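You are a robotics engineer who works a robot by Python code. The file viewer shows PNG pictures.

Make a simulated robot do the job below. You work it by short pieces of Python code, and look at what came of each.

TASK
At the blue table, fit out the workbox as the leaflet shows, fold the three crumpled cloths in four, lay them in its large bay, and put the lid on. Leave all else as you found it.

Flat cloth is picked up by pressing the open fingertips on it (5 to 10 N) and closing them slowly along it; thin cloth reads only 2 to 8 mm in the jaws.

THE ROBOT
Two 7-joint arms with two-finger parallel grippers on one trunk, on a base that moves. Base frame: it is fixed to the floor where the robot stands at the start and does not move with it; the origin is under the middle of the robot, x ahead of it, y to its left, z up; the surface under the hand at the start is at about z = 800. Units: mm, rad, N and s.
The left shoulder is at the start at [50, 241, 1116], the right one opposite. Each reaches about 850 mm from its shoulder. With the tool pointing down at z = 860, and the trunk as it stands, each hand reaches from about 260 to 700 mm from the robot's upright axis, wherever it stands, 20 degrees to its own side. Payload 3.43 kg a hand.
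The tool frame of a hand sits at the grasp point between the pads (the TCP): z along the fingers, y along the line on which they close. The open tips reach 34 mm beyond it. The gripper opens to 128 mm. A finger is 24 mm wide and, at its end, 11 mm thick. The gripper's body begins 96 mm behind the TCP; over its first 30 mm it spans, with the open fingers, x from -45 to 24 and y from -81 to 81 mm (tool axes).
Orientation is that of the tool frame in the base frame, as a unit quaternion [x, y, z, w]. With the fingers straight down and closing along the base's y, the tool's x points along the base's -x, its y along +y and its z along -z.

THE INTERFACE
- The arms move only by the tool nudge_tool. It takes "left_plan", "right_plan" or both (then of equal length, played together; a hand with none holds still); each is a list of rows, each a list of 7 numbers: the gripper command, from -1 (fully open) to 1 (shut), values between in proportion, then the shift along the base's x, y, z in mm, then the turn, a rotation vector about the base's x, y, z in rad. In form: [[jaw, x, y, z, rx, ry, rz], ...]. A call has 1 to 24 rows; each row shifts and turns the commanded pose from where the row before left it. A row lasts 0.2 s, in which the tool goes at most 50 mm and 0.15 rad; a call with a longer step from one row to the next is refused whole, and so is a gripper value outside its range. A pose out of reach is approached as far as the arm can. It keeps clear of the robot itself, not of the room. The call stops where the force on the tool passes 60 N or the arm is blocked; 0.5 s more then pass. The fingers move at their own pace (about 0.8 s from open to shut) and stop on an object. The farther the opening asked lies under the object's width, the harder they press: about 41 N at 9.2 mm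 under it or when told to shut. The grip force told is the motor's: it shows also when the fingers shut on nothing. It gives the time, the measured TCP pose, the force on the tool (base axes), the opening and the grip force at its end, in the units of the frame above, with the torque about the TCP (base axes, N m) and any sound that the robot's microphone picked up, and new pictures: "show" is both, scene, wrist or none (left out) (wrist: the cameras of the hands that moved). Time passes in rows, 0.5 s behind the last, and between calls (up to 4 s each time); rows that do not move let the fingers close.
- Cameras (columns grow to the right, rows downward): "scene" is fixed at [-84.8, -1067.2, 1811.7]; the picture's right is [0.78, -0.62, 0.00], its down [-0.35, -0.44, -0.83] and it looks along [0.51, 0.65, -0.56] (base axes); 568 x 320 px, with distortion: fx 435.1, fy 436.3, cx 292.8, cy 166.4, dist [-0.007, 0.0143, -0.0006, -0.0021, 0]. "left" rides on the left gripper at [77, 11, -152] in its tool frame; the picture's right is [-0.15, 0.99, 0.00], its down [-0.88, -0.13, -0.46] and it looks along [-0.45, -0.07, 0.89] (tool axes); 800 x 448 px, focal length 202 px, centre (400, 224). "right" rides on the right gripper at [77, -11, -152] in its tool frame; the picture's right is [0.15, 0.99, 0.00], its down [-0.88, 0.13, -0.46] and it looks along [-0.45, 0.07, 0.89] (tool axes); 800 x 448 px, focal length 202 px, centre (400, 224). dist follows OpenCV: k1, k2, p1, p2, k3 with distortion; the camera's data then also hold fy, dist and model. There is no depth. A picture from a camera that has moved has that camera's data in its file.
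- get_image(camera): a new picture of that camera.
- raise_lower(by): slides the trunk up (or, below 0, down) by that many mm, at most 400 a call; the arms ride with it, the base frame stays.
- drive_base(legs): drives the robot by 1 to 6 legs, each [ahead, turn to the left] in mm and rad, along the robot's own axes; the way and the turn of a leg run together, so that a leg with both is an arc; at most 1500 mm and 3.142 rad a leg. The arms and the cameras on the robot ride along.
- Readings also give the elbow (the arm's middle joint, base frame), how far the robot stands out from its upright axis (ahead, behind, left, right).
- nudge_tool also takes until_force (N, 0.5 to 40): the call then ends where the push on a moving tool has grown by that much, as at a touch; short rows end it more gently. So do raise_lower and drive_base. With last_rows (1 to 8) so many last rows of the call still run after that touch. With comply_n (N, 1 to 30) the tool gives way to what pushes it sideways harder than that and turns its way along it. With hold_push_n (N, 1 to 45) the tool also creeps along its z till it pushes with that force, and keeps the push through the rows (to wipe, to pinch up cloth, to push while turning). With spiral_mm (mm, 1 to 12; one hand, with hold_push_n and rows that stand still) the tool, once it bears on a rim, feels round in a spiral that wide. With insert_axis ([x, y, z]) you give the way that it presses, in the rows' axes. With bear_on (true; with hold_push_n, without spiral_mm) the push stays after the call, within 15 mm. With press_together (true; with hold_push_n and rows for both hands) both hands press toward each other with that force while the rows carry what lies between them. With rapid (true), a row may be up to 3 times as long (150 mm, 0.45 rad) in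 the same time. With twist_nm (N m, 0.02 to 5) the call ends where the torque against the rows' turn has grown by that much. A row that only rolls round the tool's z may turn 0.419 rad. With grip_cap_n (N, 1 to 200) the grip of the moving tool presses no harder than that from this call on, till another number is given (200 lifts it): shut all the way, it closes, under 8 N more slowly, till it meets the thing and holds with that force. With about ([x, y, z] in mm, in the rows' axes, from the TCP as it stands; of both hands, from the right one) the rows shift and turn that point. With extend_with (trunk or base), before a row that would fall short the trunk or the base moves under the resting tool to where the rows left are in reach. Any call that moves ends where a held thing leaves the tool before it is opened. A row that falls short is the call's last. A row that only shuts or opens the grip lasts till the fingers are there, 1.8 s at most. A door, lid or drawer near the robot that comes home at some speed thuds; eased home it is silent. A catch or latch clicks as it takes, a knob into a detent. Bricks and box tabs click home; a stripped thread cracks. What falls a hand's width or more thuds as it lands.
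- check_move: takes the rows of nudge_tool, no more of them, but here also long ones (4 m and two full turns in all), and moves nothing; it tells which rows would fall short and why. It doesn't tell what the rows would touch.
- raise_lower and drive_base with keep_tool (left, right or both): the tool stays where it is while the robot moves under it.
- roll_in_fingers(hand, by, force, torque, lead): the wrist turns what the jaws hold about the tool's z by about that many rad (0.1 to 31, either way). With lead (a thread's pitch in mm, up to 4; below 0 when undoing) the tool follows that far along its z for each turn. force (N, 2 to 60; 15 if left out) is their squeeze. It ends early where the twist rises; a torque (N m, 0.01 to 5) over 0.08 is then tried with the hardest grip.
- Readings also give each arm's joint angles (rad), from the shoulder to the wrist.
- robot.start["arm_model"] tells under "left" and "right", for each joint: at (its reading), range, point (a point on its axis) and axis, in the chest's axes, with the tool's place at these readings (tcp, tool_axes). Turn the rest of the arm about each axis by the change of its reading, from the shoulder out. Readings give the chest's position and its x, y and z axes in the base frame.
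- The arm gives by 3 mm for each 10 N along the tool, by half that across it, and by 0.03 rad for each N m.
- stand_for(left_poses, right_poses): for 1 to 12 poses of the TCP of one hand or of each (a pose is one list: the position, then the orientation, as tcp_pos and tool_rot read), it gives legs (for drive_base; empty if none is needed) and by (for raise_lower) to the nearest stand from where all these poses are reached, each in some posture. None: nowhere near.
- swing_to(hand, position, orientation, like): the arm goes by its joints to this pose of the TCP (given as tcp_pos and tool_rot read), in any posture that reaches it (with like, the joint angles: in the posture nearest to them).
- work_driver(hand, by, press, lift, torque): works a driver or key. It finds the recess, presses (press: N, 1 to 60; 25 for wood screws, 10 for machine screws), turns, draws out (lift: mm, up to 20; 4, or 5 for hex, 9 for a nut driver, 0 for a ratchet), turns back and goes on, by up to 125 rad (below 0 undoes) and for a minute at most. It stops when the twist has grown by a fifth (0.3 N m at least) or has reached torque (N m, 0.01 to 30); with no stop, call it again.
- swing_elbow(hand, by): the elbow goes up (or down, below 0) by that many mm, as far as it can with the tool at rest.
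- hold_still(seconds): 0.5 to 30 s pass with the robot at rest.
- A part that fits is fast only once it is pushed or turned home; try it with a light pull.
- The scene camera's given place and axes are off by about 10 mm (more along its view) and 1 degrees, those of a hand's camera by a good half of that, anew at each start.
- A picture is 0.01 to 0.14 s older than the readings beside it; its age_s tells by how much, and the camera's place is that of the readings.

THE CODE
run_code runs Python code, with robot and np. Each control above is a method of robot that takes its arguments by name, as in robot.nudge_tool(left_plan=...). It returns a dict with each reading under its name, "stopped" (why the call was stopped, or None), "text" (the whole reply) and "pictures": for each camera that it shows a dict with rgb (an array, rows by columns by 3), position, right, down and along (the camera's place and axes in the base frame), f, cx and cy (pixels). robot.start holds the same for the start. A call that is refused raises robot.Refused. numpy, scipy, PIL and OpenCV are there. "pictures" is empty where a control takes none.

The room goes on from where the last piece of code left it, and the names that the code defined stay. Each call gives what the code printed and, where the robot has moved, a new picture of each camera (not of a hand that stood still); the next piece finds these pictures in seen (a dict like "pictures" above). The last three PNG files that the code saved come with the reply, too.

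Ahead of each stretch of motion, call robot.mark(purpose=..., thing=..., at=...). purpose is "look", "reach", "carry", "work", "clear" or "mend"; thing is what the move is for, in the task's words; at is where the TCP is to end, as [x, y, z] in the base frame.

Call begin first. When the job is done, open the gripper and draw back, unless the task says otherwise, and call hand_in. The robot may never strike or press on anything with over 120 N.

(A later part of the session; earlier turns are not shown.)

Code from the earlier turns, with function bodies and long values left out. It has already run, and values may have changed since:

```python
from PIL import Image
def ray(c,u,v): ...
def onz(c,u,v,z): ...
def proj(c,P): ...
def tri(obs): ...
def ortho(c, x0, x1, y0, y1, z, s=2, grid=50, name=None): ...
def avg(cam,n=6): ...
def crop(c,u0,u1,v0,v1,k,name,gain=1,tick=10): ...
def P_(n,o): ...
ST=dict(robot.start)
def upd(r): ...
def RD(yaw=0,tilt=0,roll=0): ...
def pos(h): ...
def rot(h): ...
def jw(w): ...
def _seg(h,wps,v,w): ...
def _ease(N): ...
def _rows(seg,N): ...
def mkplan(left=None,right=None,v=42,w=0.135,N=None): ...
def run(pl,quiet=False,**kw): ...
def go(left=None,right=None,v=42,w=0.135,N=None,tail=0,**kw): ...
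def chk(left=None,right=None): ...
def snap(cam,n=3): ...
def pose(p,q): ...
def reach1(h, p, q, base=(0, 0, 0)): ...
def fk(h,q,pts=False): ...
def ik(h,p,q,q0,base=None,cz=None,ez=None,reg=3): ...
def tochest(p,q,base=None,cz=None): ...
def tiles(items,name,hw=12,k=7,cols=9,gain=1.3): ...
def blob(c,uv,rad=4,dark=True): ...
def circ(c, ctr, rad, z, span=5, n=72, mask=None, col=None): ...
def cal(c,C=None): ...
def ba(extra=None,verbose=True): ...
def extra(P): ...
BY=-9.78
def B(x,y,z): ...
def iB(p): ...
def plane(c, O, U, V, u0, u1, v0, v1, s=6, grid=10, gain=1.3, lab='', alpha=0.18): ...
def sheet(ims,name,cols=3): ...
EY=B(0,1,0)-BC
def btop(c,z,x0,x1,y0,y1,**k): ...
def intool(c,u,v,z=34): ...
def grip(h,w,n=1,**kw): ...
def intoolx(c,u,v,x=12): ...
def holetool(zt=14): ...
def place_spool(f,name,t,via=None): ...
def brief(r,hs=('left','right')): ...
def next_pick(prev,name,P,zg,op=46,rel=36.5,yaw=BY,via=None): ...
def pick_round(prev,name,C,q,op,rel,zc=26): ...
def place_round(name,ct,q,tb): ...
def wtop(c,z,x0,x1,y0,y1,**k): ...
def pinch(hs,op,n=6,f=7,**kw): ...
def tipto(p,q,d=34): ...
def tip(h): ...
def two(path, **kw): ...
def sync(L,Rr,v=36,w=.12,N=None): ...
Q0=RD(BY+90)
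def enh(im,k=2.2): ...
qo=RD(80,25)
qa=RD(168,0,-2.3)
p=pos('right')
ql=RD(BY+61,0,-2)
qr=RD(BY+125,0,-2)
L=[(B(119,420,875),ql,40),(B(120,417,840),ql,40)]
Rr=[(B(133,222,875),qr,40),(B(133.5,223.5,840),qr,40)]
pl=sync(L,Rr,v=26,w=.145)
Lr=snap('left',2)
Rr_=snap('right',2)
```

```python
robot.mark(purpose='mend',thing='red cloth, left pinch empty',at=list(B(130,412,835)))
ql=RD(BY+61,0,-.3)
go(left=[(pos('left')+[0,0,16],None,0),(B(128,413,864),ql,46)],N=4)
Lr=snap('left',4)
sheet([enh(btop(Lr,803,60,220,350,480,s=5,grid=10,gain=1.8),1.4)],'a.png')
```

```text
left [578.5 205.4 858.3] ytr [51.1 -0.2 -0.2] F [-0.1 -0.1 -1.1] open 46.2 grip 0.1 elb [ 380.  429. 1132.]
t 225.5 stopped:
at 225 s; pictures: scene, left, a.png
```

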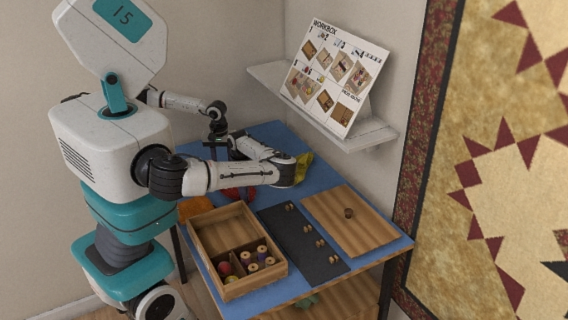

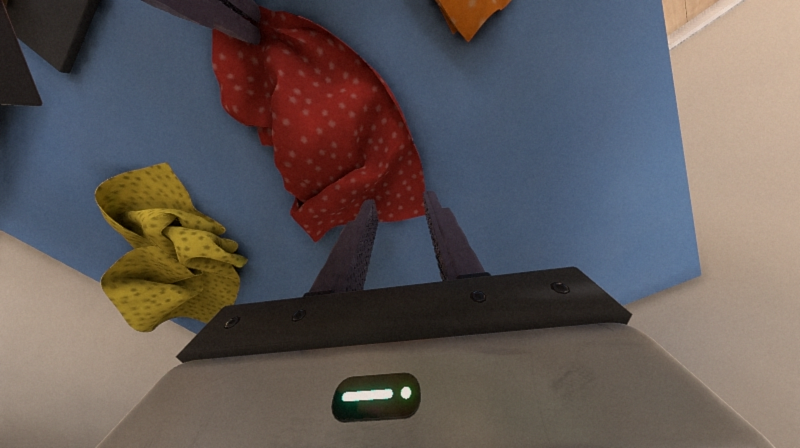

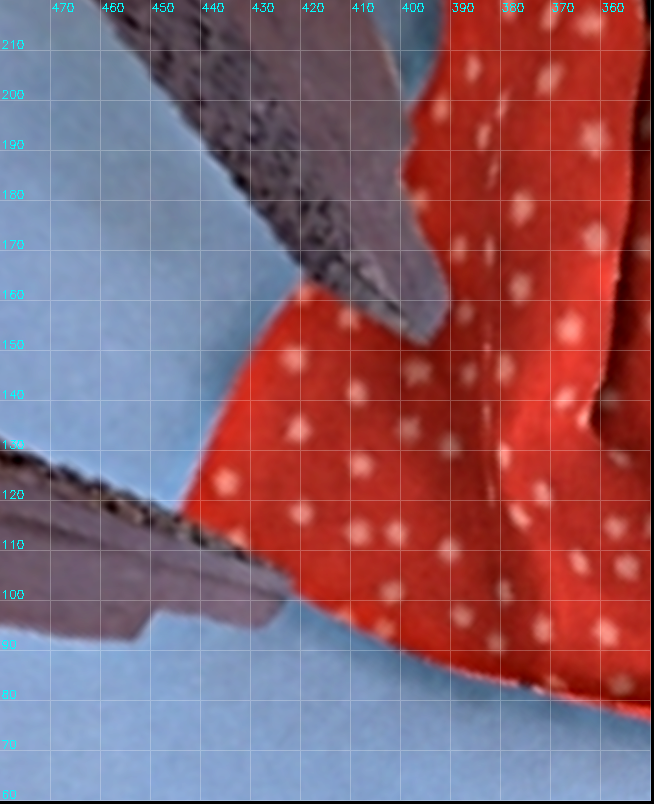

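```python
go(left=[(B(134.5,415.5,838),ql,46)],N=3,quiet=True)
r=pinch(['left'],46,n=8,f=9)
Lr=snap('left',2)
sheet([enh(crop(Lr,300,520,100,290,4,None,1.5),1.4)],'b.png',2)
print(iB(tip('left')),iB(tip('right')))
```

```text
left [586.2 206.9 835.2] ytr [51.1 -0.1 -0.7] F [-0.8  2.7  7.8] open 2.0 grip 41.1 elb [ 381.  423. 1122.]
t 234.4 stopped:  
[136.  415.4 801.2] [134.2 224.7 801.2]
at 234 s; pictures: scene, left, b.png
```

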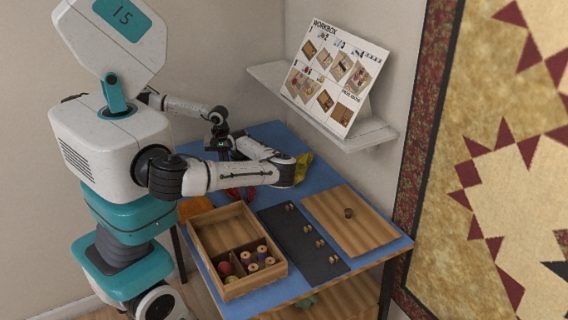

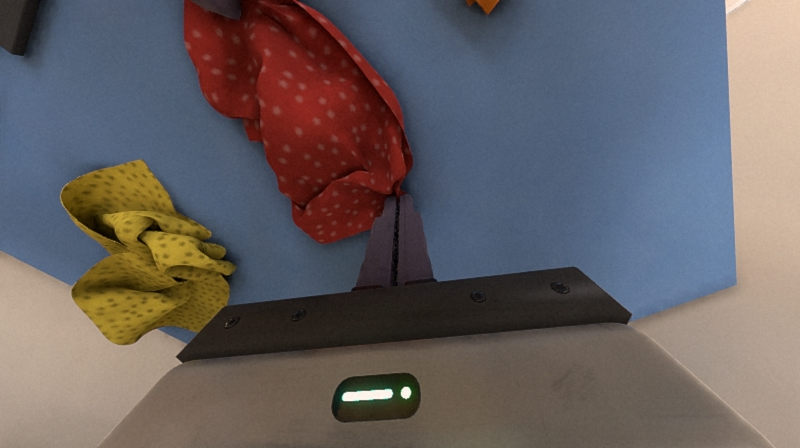

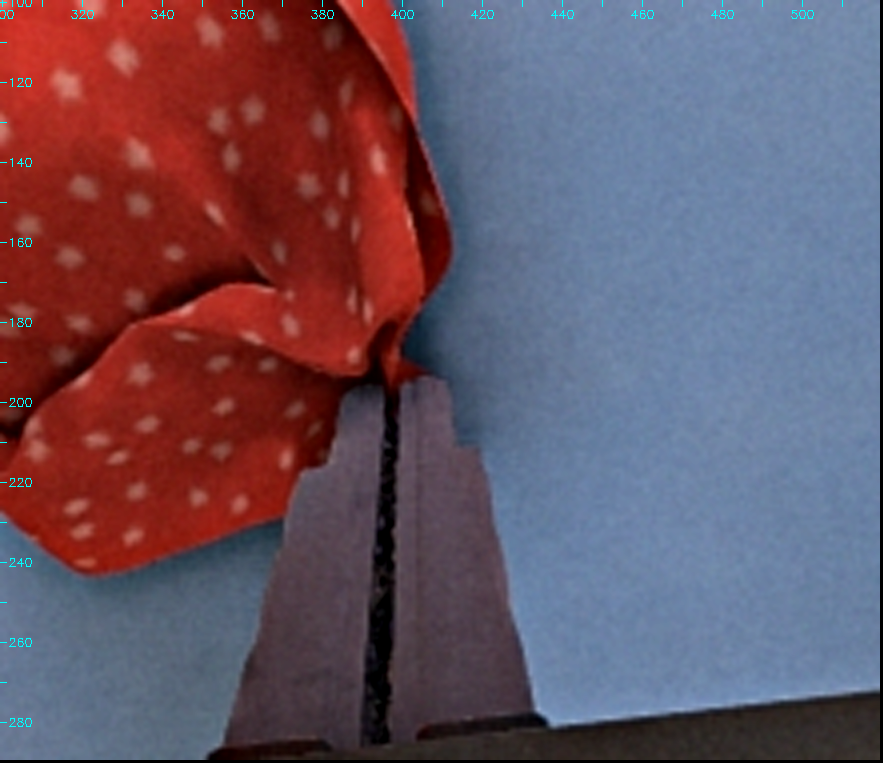

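```python
L,Rr=two([((132,325,850),97,RD(BY+66),RD(BY+118)),((115,340,960),109,Q0,Q0),((90,348,1085),113,Q0,Q0)])
pl=sync(L,Rr,v=32);print(len(pl['left_plan']),robot.check_move(**pl)['text'])
robot.mark(purpose='work',thing='red cloth, shake out',at=list(Rr[-1][0]))
r=run(pl)
def stretch(n=8,st=2.5):
    d=EY*st
    r=run({'left_plan':[[1,*map(float,d),0,0,0]]*n,'right_plan':[[1,*map(float,-d),0,0,0]]*n},until_force=5)
    print(iB(tip('left')),iB(tip('right')),np.linalg.norm(tip('left')-tip('right')))
if abs(ST['right_force'][1])<3.5: stretch()
print(iB(ST['left_elbow']))
Ro=snap('right',1);Lo=snap('left',1);So=snap('scene',1)
sheet([crop(Ro,330,470,80,260,4,None,1.5),crop(Lo,330,470,0,240,3,None,1.2),crop(So,180,280,80,210,6,None,1.4)],'a.png',3)
```

```text
12 every row is in reach
left [ 548.   259.4 1114.5] ytr [80.2 -0.   0.5] F [ 0.5  1.2 -3.5] open 2.0 grip 41.0 elb [ 349.  469. 1275.]
right [ 510.2   36.  1116.4] ytr [80.1 -0.   0. ] F [0.2 1.  0.5] open 1.7 grip 40.8 elb [ 505. -257. 1286.]
t 237.2 stopped:  
left [ 548.5  262.  1114.1] ytr [80.2  0.   0.6] F [-0.3 -0.1 -2.6] open 2.0 grip 41.1 elb [ 348.  470. 1274.]
right [ 510.2   32.6 1115.7] ytr [80.1  0.2  0. ] F [0.3 3.1 0.6] open 1.7 grip 41.4 elb [ 505. -261. 1285.]
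t 238.5 stopped: stopped in row 4 (left hand): the force on the tool changed by as much as was asked; the commanded pose now li 
[  88.8  463.5 1080.1] [  90.3  231.  1081.7] 232.50616899412177
[-143.8  634.4 1274. ]
at 239 s; pictures: scene, right, left, a.png
```

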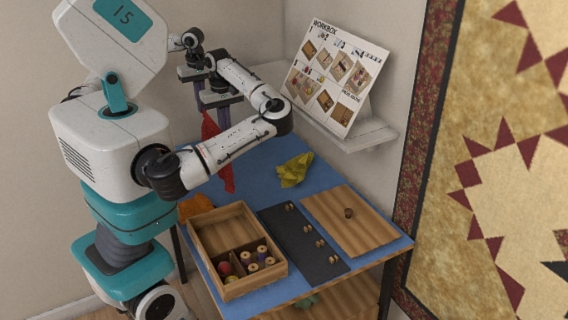

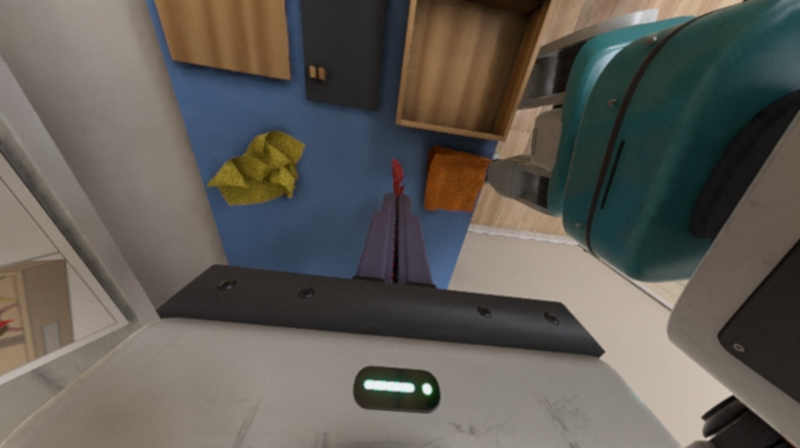

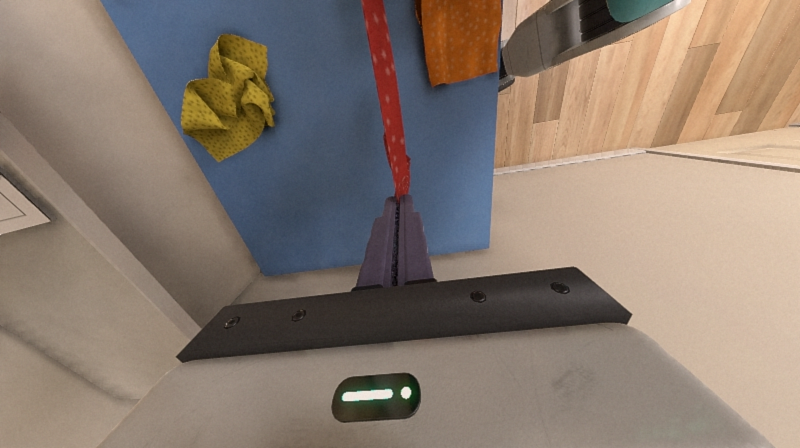

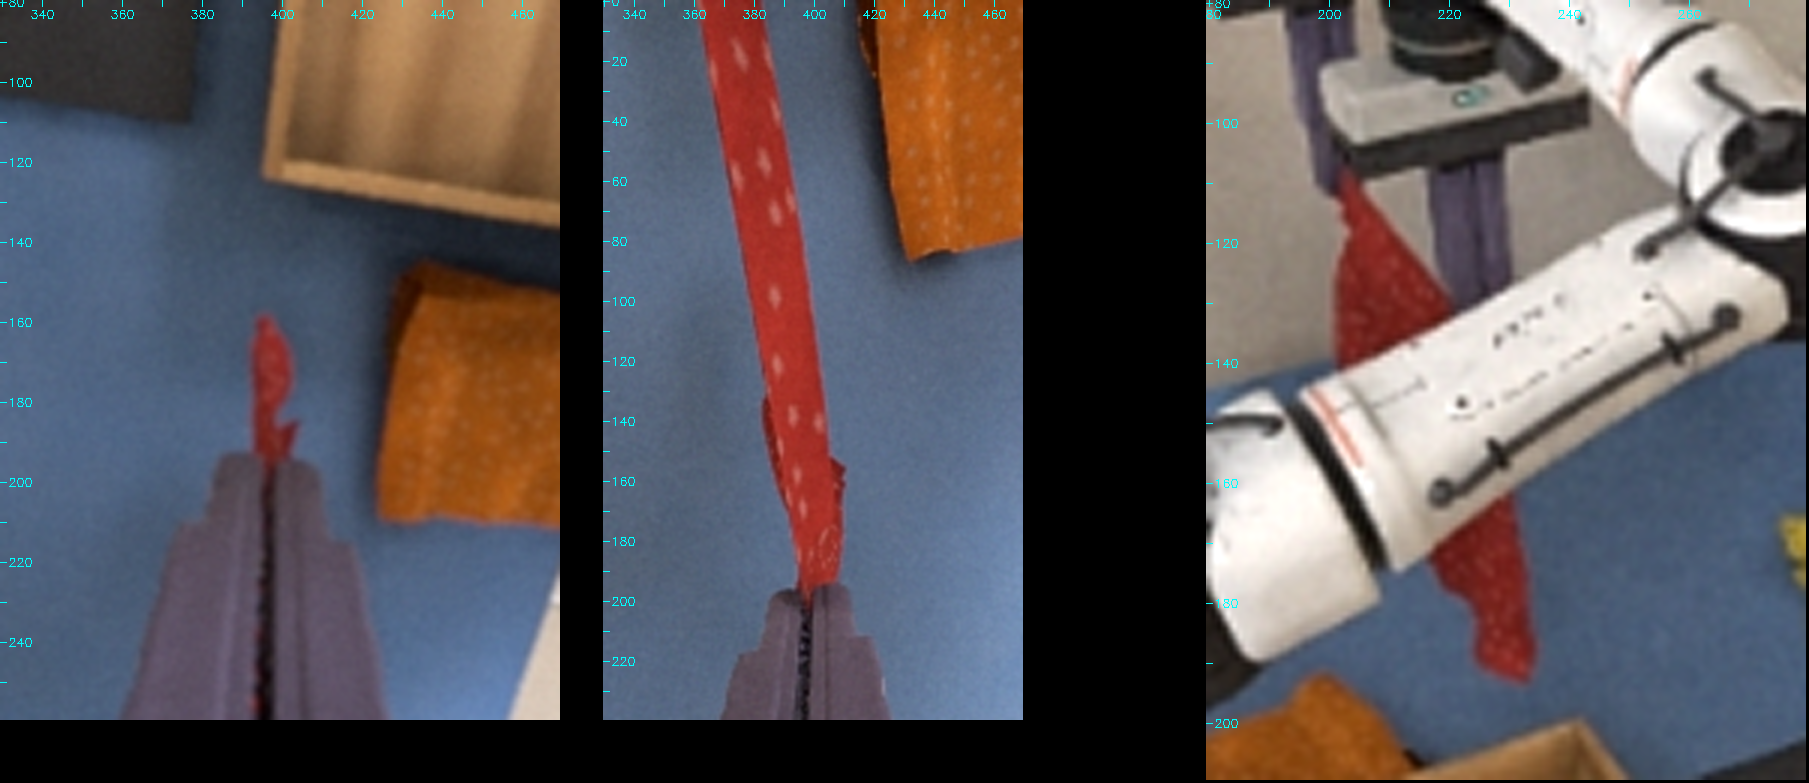

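```python
p,e=tri([(cal(Ro),395.5,158),(cal(So),233,193)]);print(iB(p),e)
zt=1081-(p[2]-802);print('touch at',zt)
L,Rr=two([((52,348,zt+30),116,Q0,Q0),((68,348,zt-3),116,Q0,Q0),((252,348,882),116,Q0,Q0)])
pl=sync(L,Rr,v=24);tx=robot.check_move(**pl)['text'];print(len(pl['left_plan']),tx)
assert 'every row' in tx and 990<zt<1060
robot.mark(purpose='work',thing='red cloth, first fold',at=list(Rr[-1][0]))
r=run(pl)
print(iB(tip('left')),iB(tip('right')))
Ro=snap('right',3);Lo=snap('left',3);So=snap('scene',4)
sheet([btop(c,802,0,300,180,510,s=2.5,grid=25,gain=g) for c,g in((Lo,1.3),(Ro,1.5))],'a.png',2)
```

```text
[ 93.5 225.4 855.1] [array([0.8, 0.5]), array([ 0.5, -0. ])]
touch at 1027.9048875181172
15 every row is in reach
left [709.4 235.  915.8] ytr [80.3 -0.   0. ] F [-1.7 -0.9 -1.5] open 2.0 grip 40.8 elb [ 432.  346. 1181.]
right [668.9   6.5 916.1] ytr [80.2 -0.2 -0.3] F [ 0.8  1.4 -0.3] open 1.7 grip 41.1 elb [ 514. -249. 1180.]
t 242.8 stopped:  
[252.3 464.2 881.8] [251.3 232.  882.1]
at 244 s; pictures: scene, right, left, a.png
```

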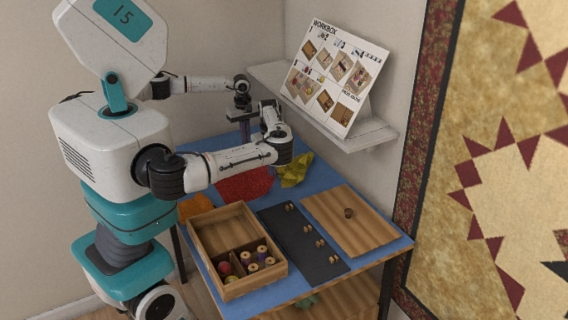

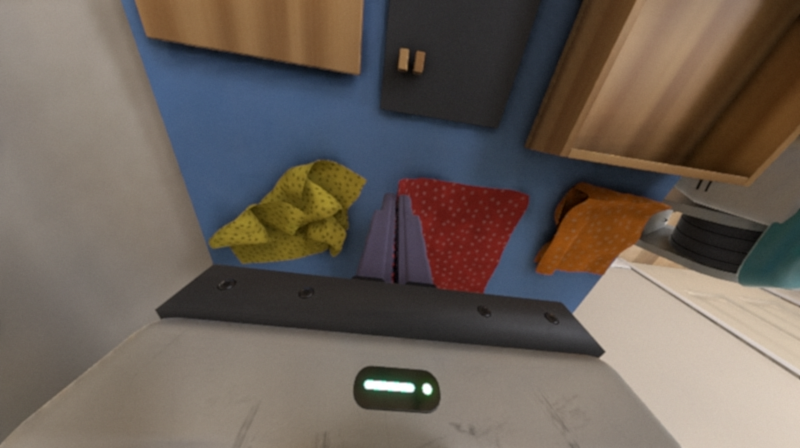

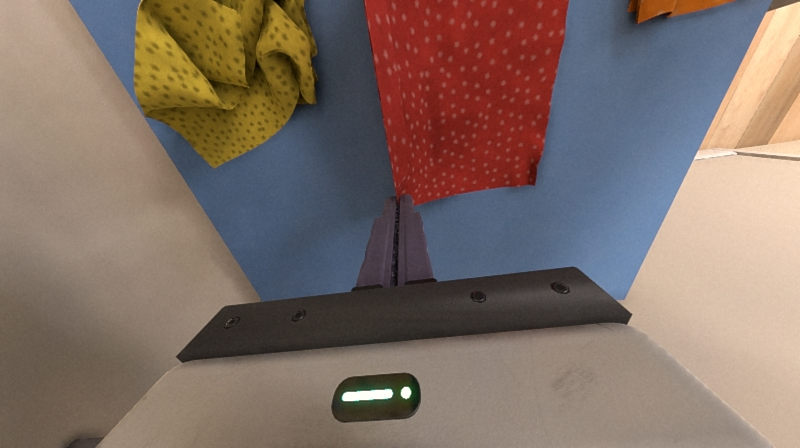

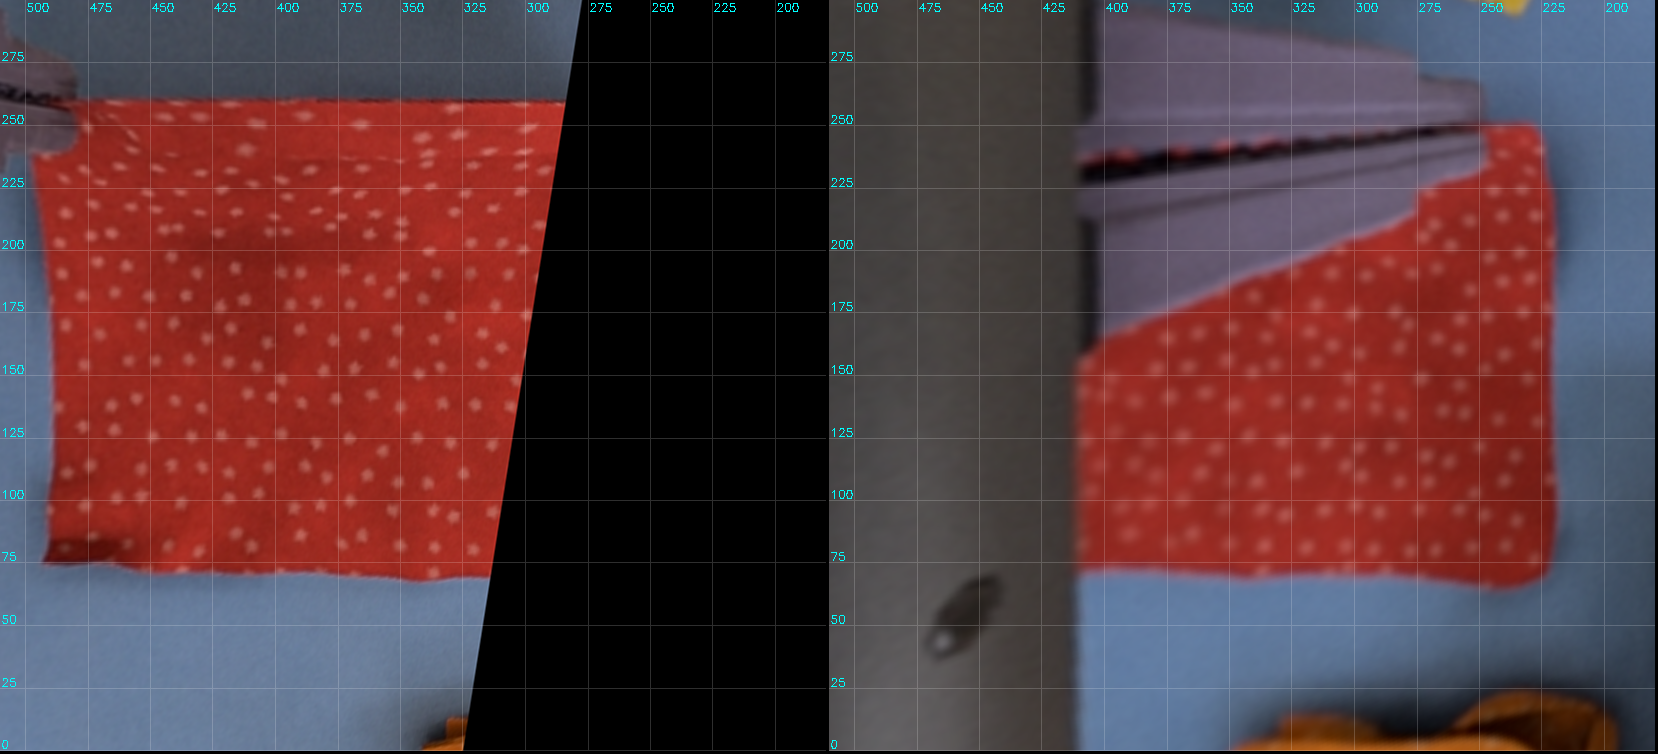

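```python
pts=[(225,890,0),(175,888,.4),(130,860,.8),(107,829,1)]
L=[(tipto(B(x+3*k,464+6*k,z),Q0),Q0) for x,z,k in pts];Rr=[(tipto(B(x-2*k,232+6*k,z),Q0),Q0) for x,z,k in pts]
robot.mark(purpose='work',thing='red cloth, first fold',at=list(Rr[-1][0]))
r=run(sync(L,Rr,v=22))
Ro=snap('right',3);Lo=snap('left',3)
sheet([enh(btop(c,803,30,250,180,510,s=2.5,grid=25,gain=g),1.4) for c,g in((Lo,1.3),(Ro,1.5))]+[enh(crop(Lo,290,490,90,260,4,None,1.3),1.4),enh(crop(Ro,290,490,130,300,4,None,1.6),1.4)],'e.png',2)
```

```text
left [570.  265.2 863.4] ytr [80.3 -0.2 -0. ] F [ 0.1  0.6 -1.2] open 2.0 grip 40.8 elb [ 357.  466. 1165.]
right [526.4  37.5 863.5] ytr [80.2  0.2  0. ] F [0.6 3.4 0.7] open 1.7 grip 41.2 elb [ 509. -258. 1154.]
t 246.5 stopped:
at 247 s; pictures: scene, right, left, e.png
```

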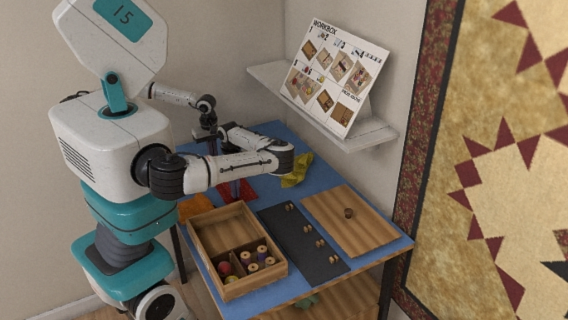

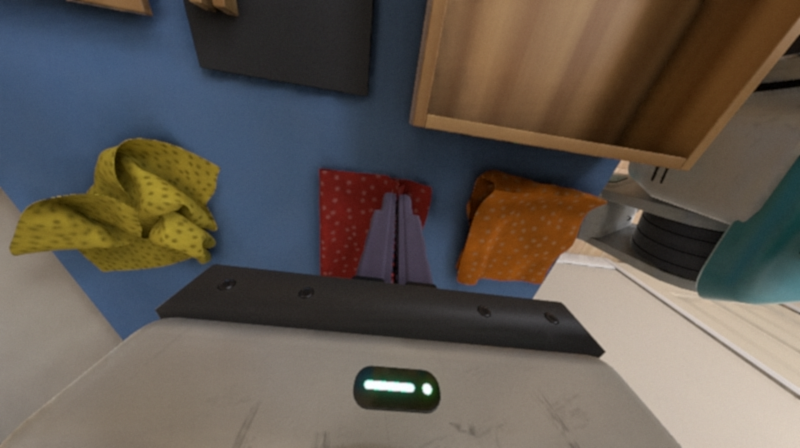

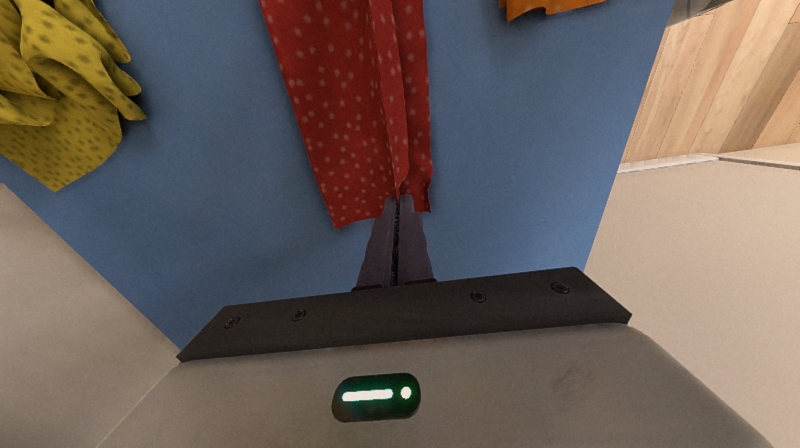

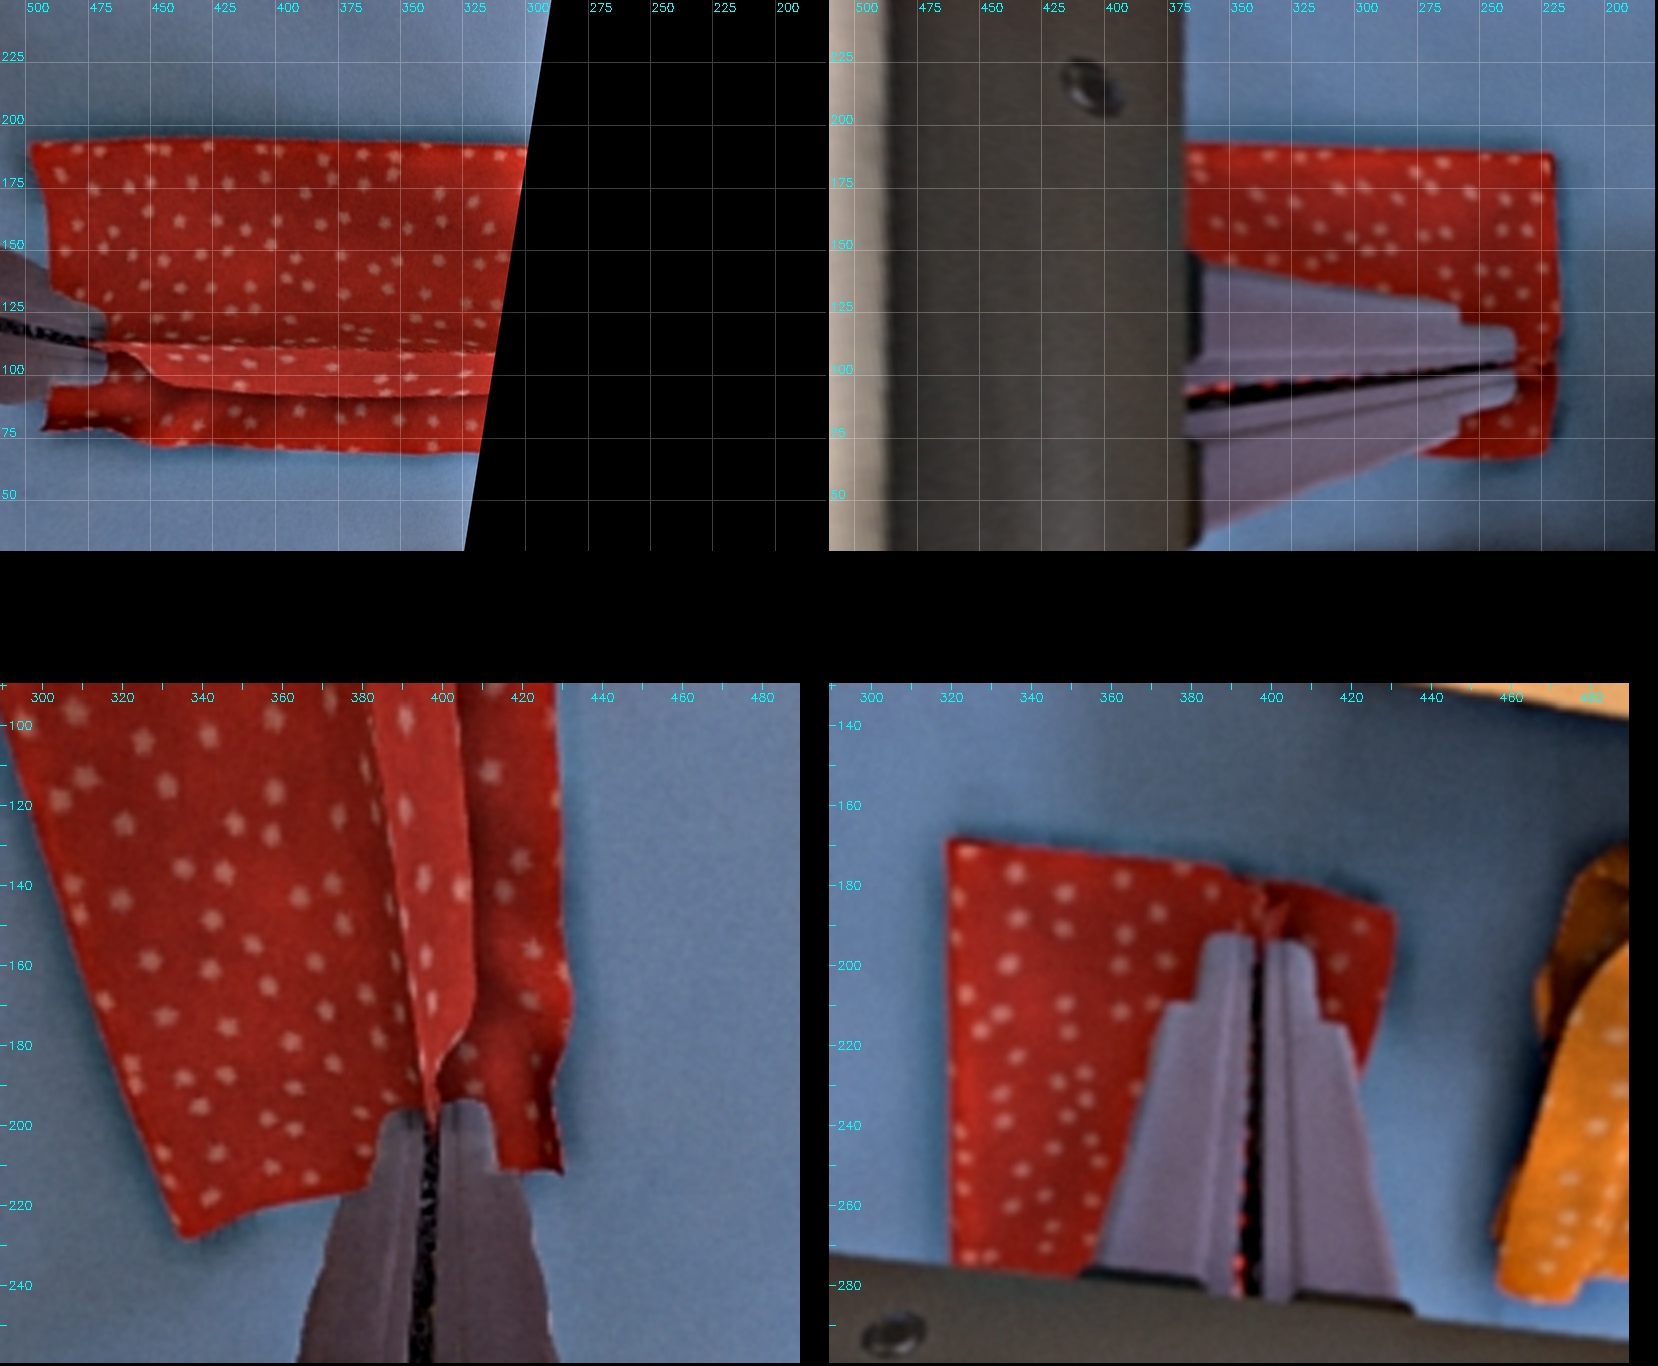

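```python
robot.mark(purpose='clear',thing='red cloth',at=list(B(140,110,950)))
r=run({h+'_plan':[[jw(64),0,0,0,0,0,0]]*2 for h in('left','right')},quiet=True)
L=[(pos('left')+[0,0,30],None,64),(B(125,440,925),RD(BY+110),54)];Rr=[(pos('right')+[0,0,30],None,64),(B(130,195,930),RD(BY+90,8),54)]
r=run(sync(L,Rr,v=25))
Ro=snap('right',3);Lo=snap('left',3)
sheet([enh(btop(c,804,30,250,180,510,s=2.5,grid=25,gain=g),1.4) for c,g in((Lo,1.3),(Ro,1.5))]+[enh(crop(Lo,290,490,70,240,4,None,1.3),1.4),enh(crop(Ro,290,490,130,300,4,None,1.6),1.4)],'e.png',2)
```

```text
left [579.7 232.1 925.2] ytr [100.3   0.1  -0.1] F [ 0.8  1.8 -3.1] open 54.5 grip 0.0 elb [ 375.  450. 1188.]
right [543.5  -9.3 929.9] ytr [80.2  8.   0. ] F [ 0.3  1.2 -0.6] open 53.8 grip 0.0 elb [ 493. -339. 1180.]
t 249.4 stopped:
at 249 s; pictures: scene, right, left, e.png
```

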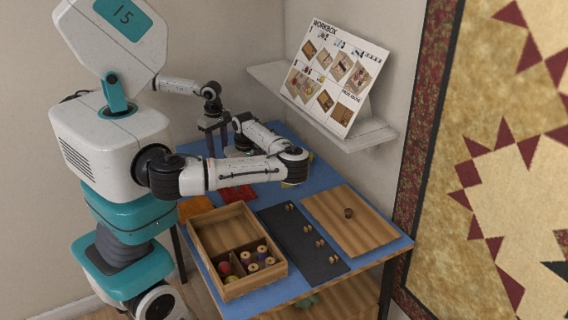

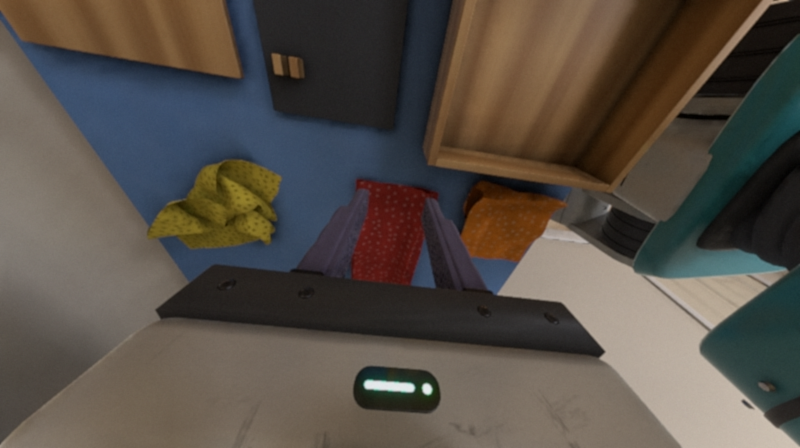

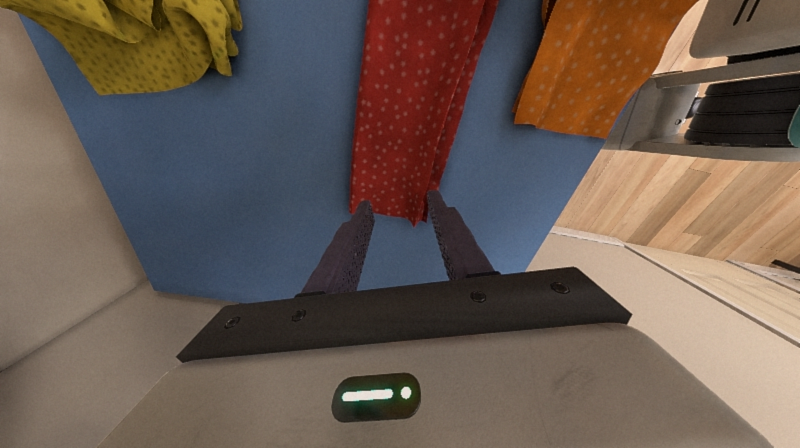

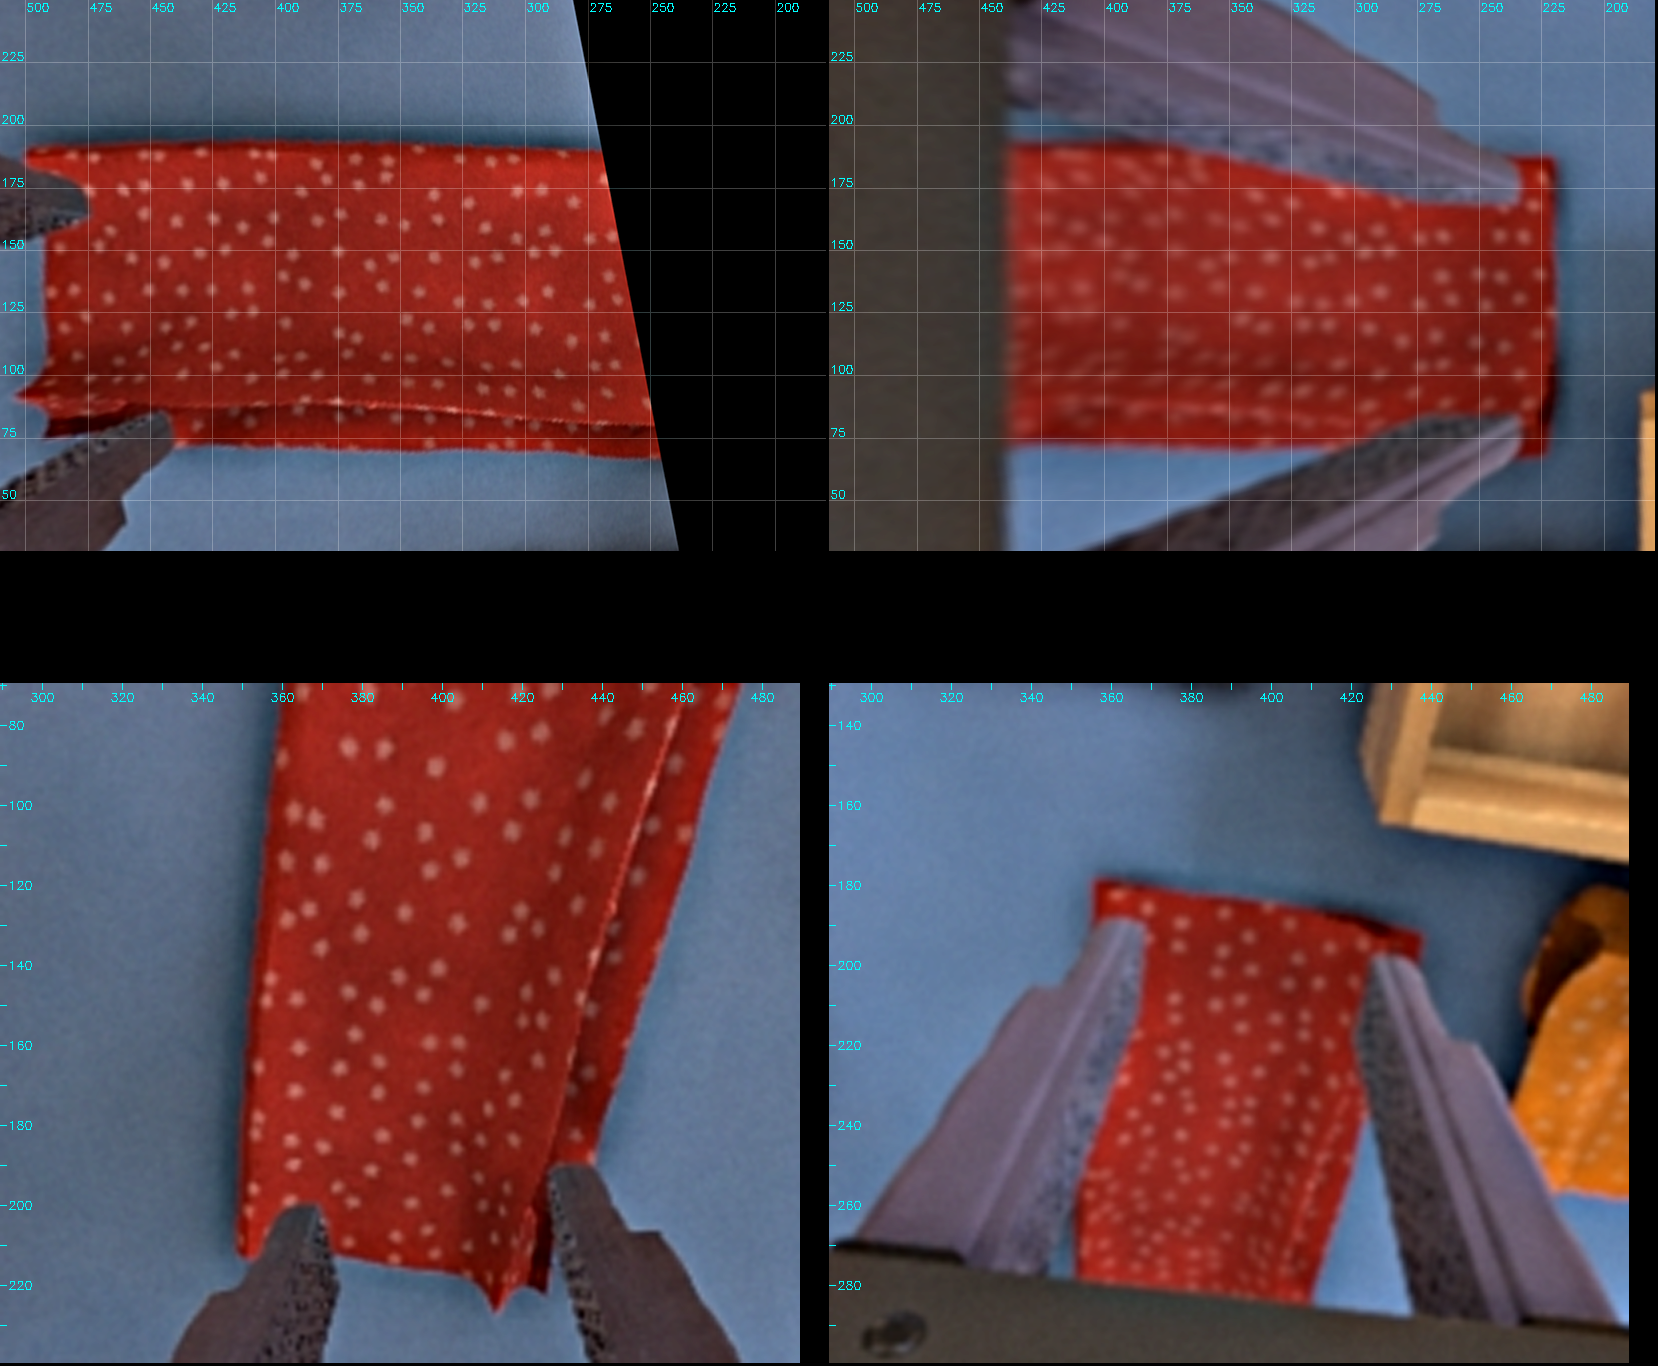

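```python
qm=RD(BY+180)
robot.mark(purpose='reach',thing='red cloth, second fold',at=list(B(131,356,837)))
L=[(B(130,372,905),RD(BY+165),52),(B(132,356,880),qm,52),(B(132,356,841),qm,52)]
Rr=[(B(170,120,950),RD(80,18),44),(B(185,105,955),qo,44),(B(185,105,955),qo,44)]
pl=sync(L,Rr,v=30,w=.14);print(len(pl['left_plan']),robot.check_move(**pl)['text'])
r=run(pl,quiet=True)
r=pinch(['left'],52,n=8,f=8.5)
Lo=snap('left',3)
Image.fromarray(enh(btop(Lo,803,40,230,200,510,s=4,grid=25,gain=1.4),1.5)).save('a.png')
```

```text
12 every row is in reach
left [573.6 148.3 835.5] ytr [170.1  -0.    0. ] F [-0.3 -0.8  8.6] open 3.0 grip 35.9 elb [ 405.  389. 1135.]
t 254.8 stopped:
at 255 s; pictures: scene, right, left, a.png
```

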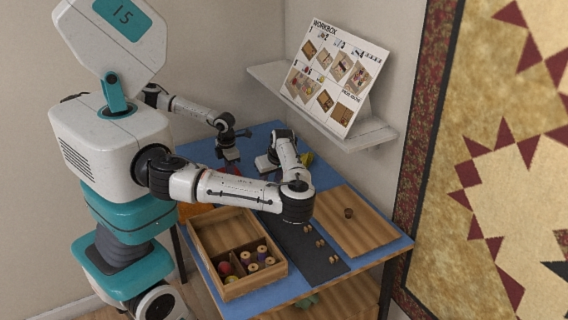

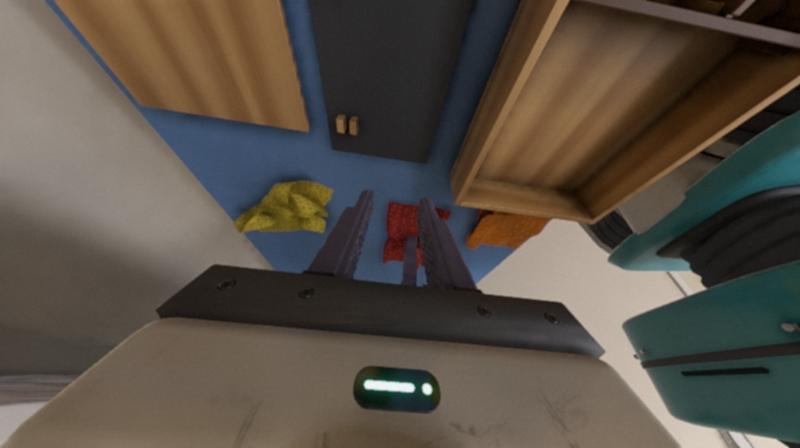

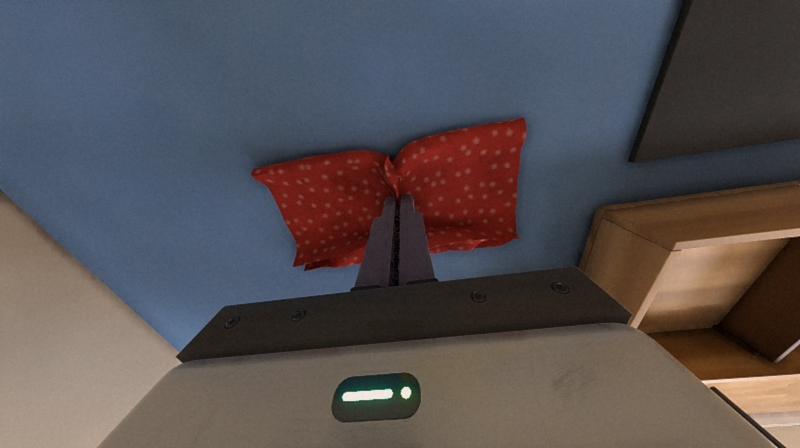

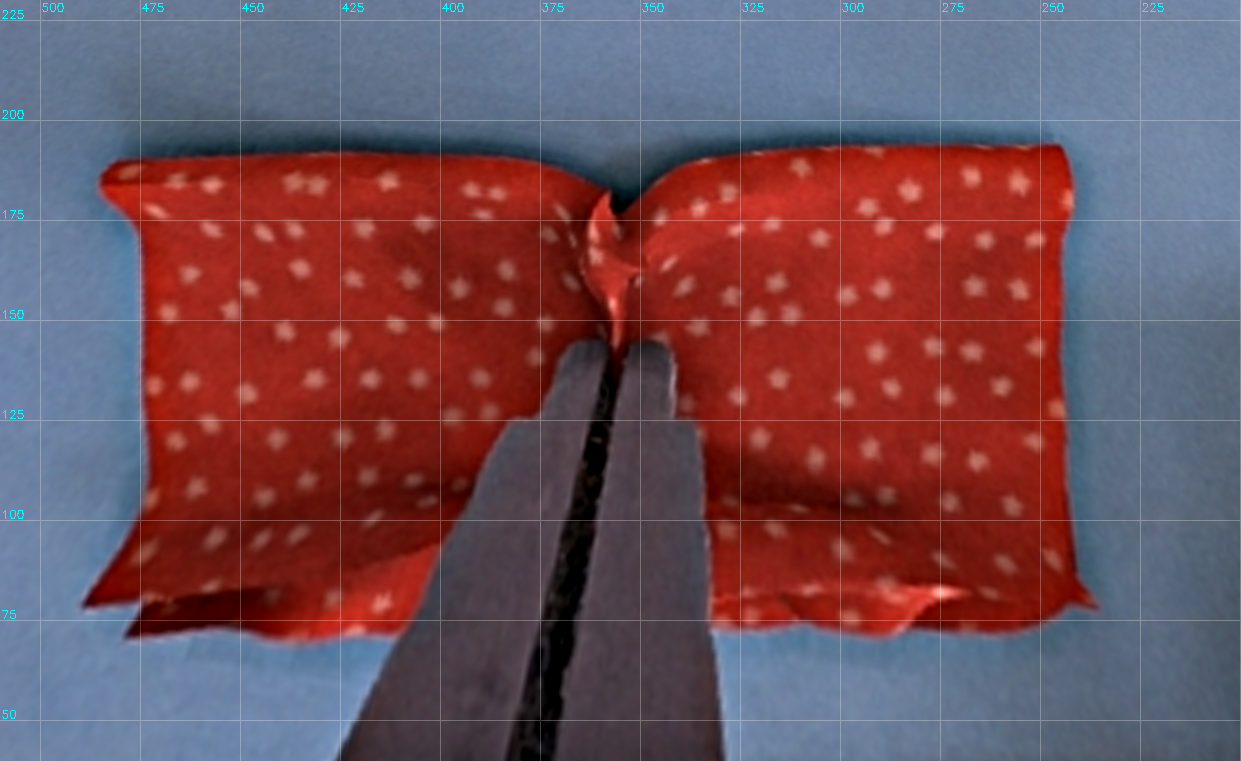

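```python
robot.mark(purpose='work',thing='red cloth, second fold',at=list(B(232,580,985)))
w=[(B(132,356,900),None,0),(B(140,365,985),None,0),(B(200,520,995),RD(BY+120),0),(B(232,580,985),Q0,0)]
pl=mkplan(left=w,v=26,w=.12);print(len(pl['left_plan']),robot.check_move(**pl)['text'])
r=run(pl)
Lo=snap('left',1);So=snap('scene',1)
sheet([enh(crop(Lo,300,500,100,290,4,None,1.4),1.5),enh(crop(So,190,270,100,180,10,None,1.4),1.5)],'a.png',3)
```

```text
21 every row is in reach
left [707.9 354.1 980.1] ytr [80.3  0.1 -0.2] F [-0.8  1.6 -2.2] open 3.0 grip 35.2 elb [ 410.  400. 1208.]
t 259.6 stopped:
at 260 s; pictures: scene, left, a.png
```

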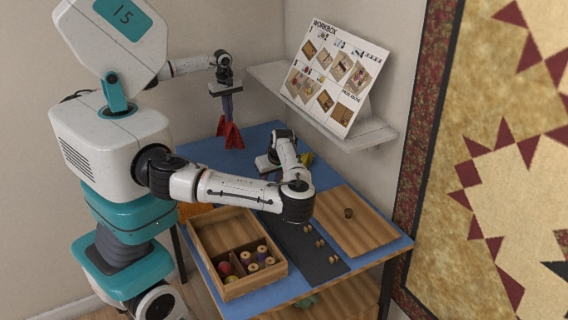

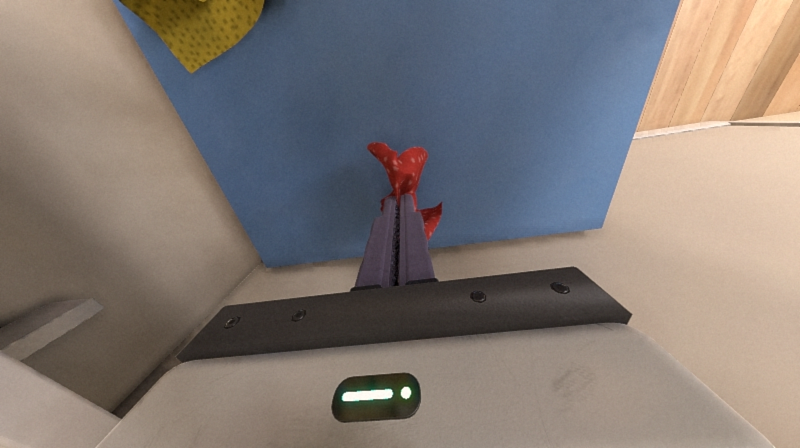

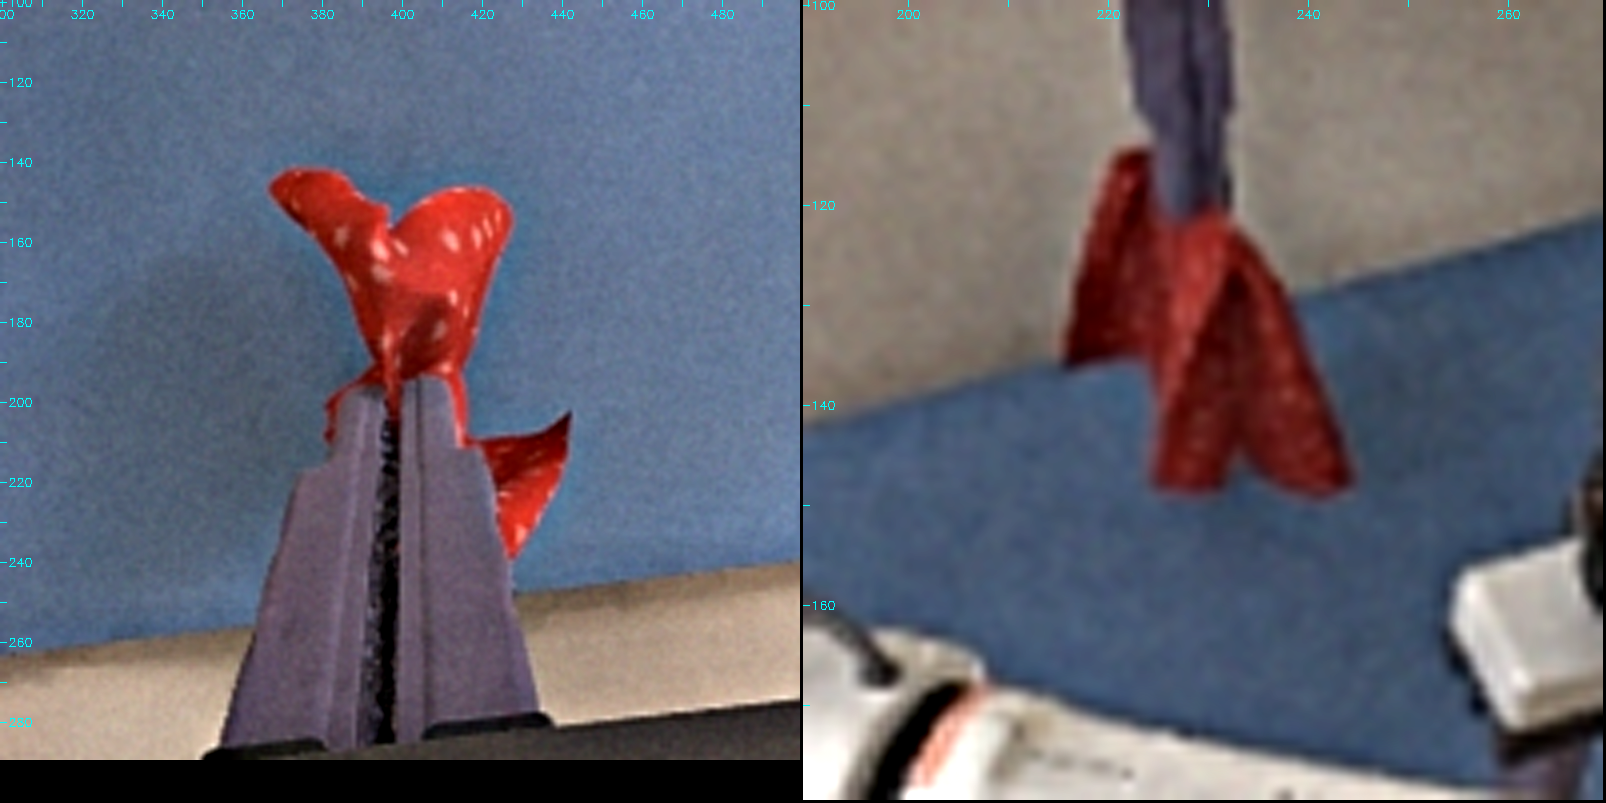

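```python
w=[(tipto(B(x,578,z),Q0),Q0,0) for x,z in((250,938),(205,916),(150,882),(105,846),(72,817))]
pl=mkplan(left=w,v=24);tx=robot.check_move(**pl)['text'];print(len(pl['left_plan']),tx);assert 'every' in tx
robot.mark(purpose='carry',thing='red cloth, folded',at=list(w[-1][0]))
r=run(pl);print(iB(ST['left_elbow']))
Lo=snap('left',2);So=snap('scene',4)
a=enh(btop(Lo,806,30,240,490,690,s=3.5,grid=25,gain=1.4),1.5)
sheet([a,enh(crop(So,170,250,120,190,10,None,1.4),1.5)],'a.png',2)
```

```text
12 every row is in reach
left [551.4 377.8 851.3] ytr [80.2 -0.1  0.2] F [ 1.1  2.1 -1.2] open 3.0 grip 35.5 elb [ 293.  514. 1157.]
t 262.8 stopped:  
[-205.5  668.5 1157. ]
at 263 s; pictures: scene, left, a.png
```

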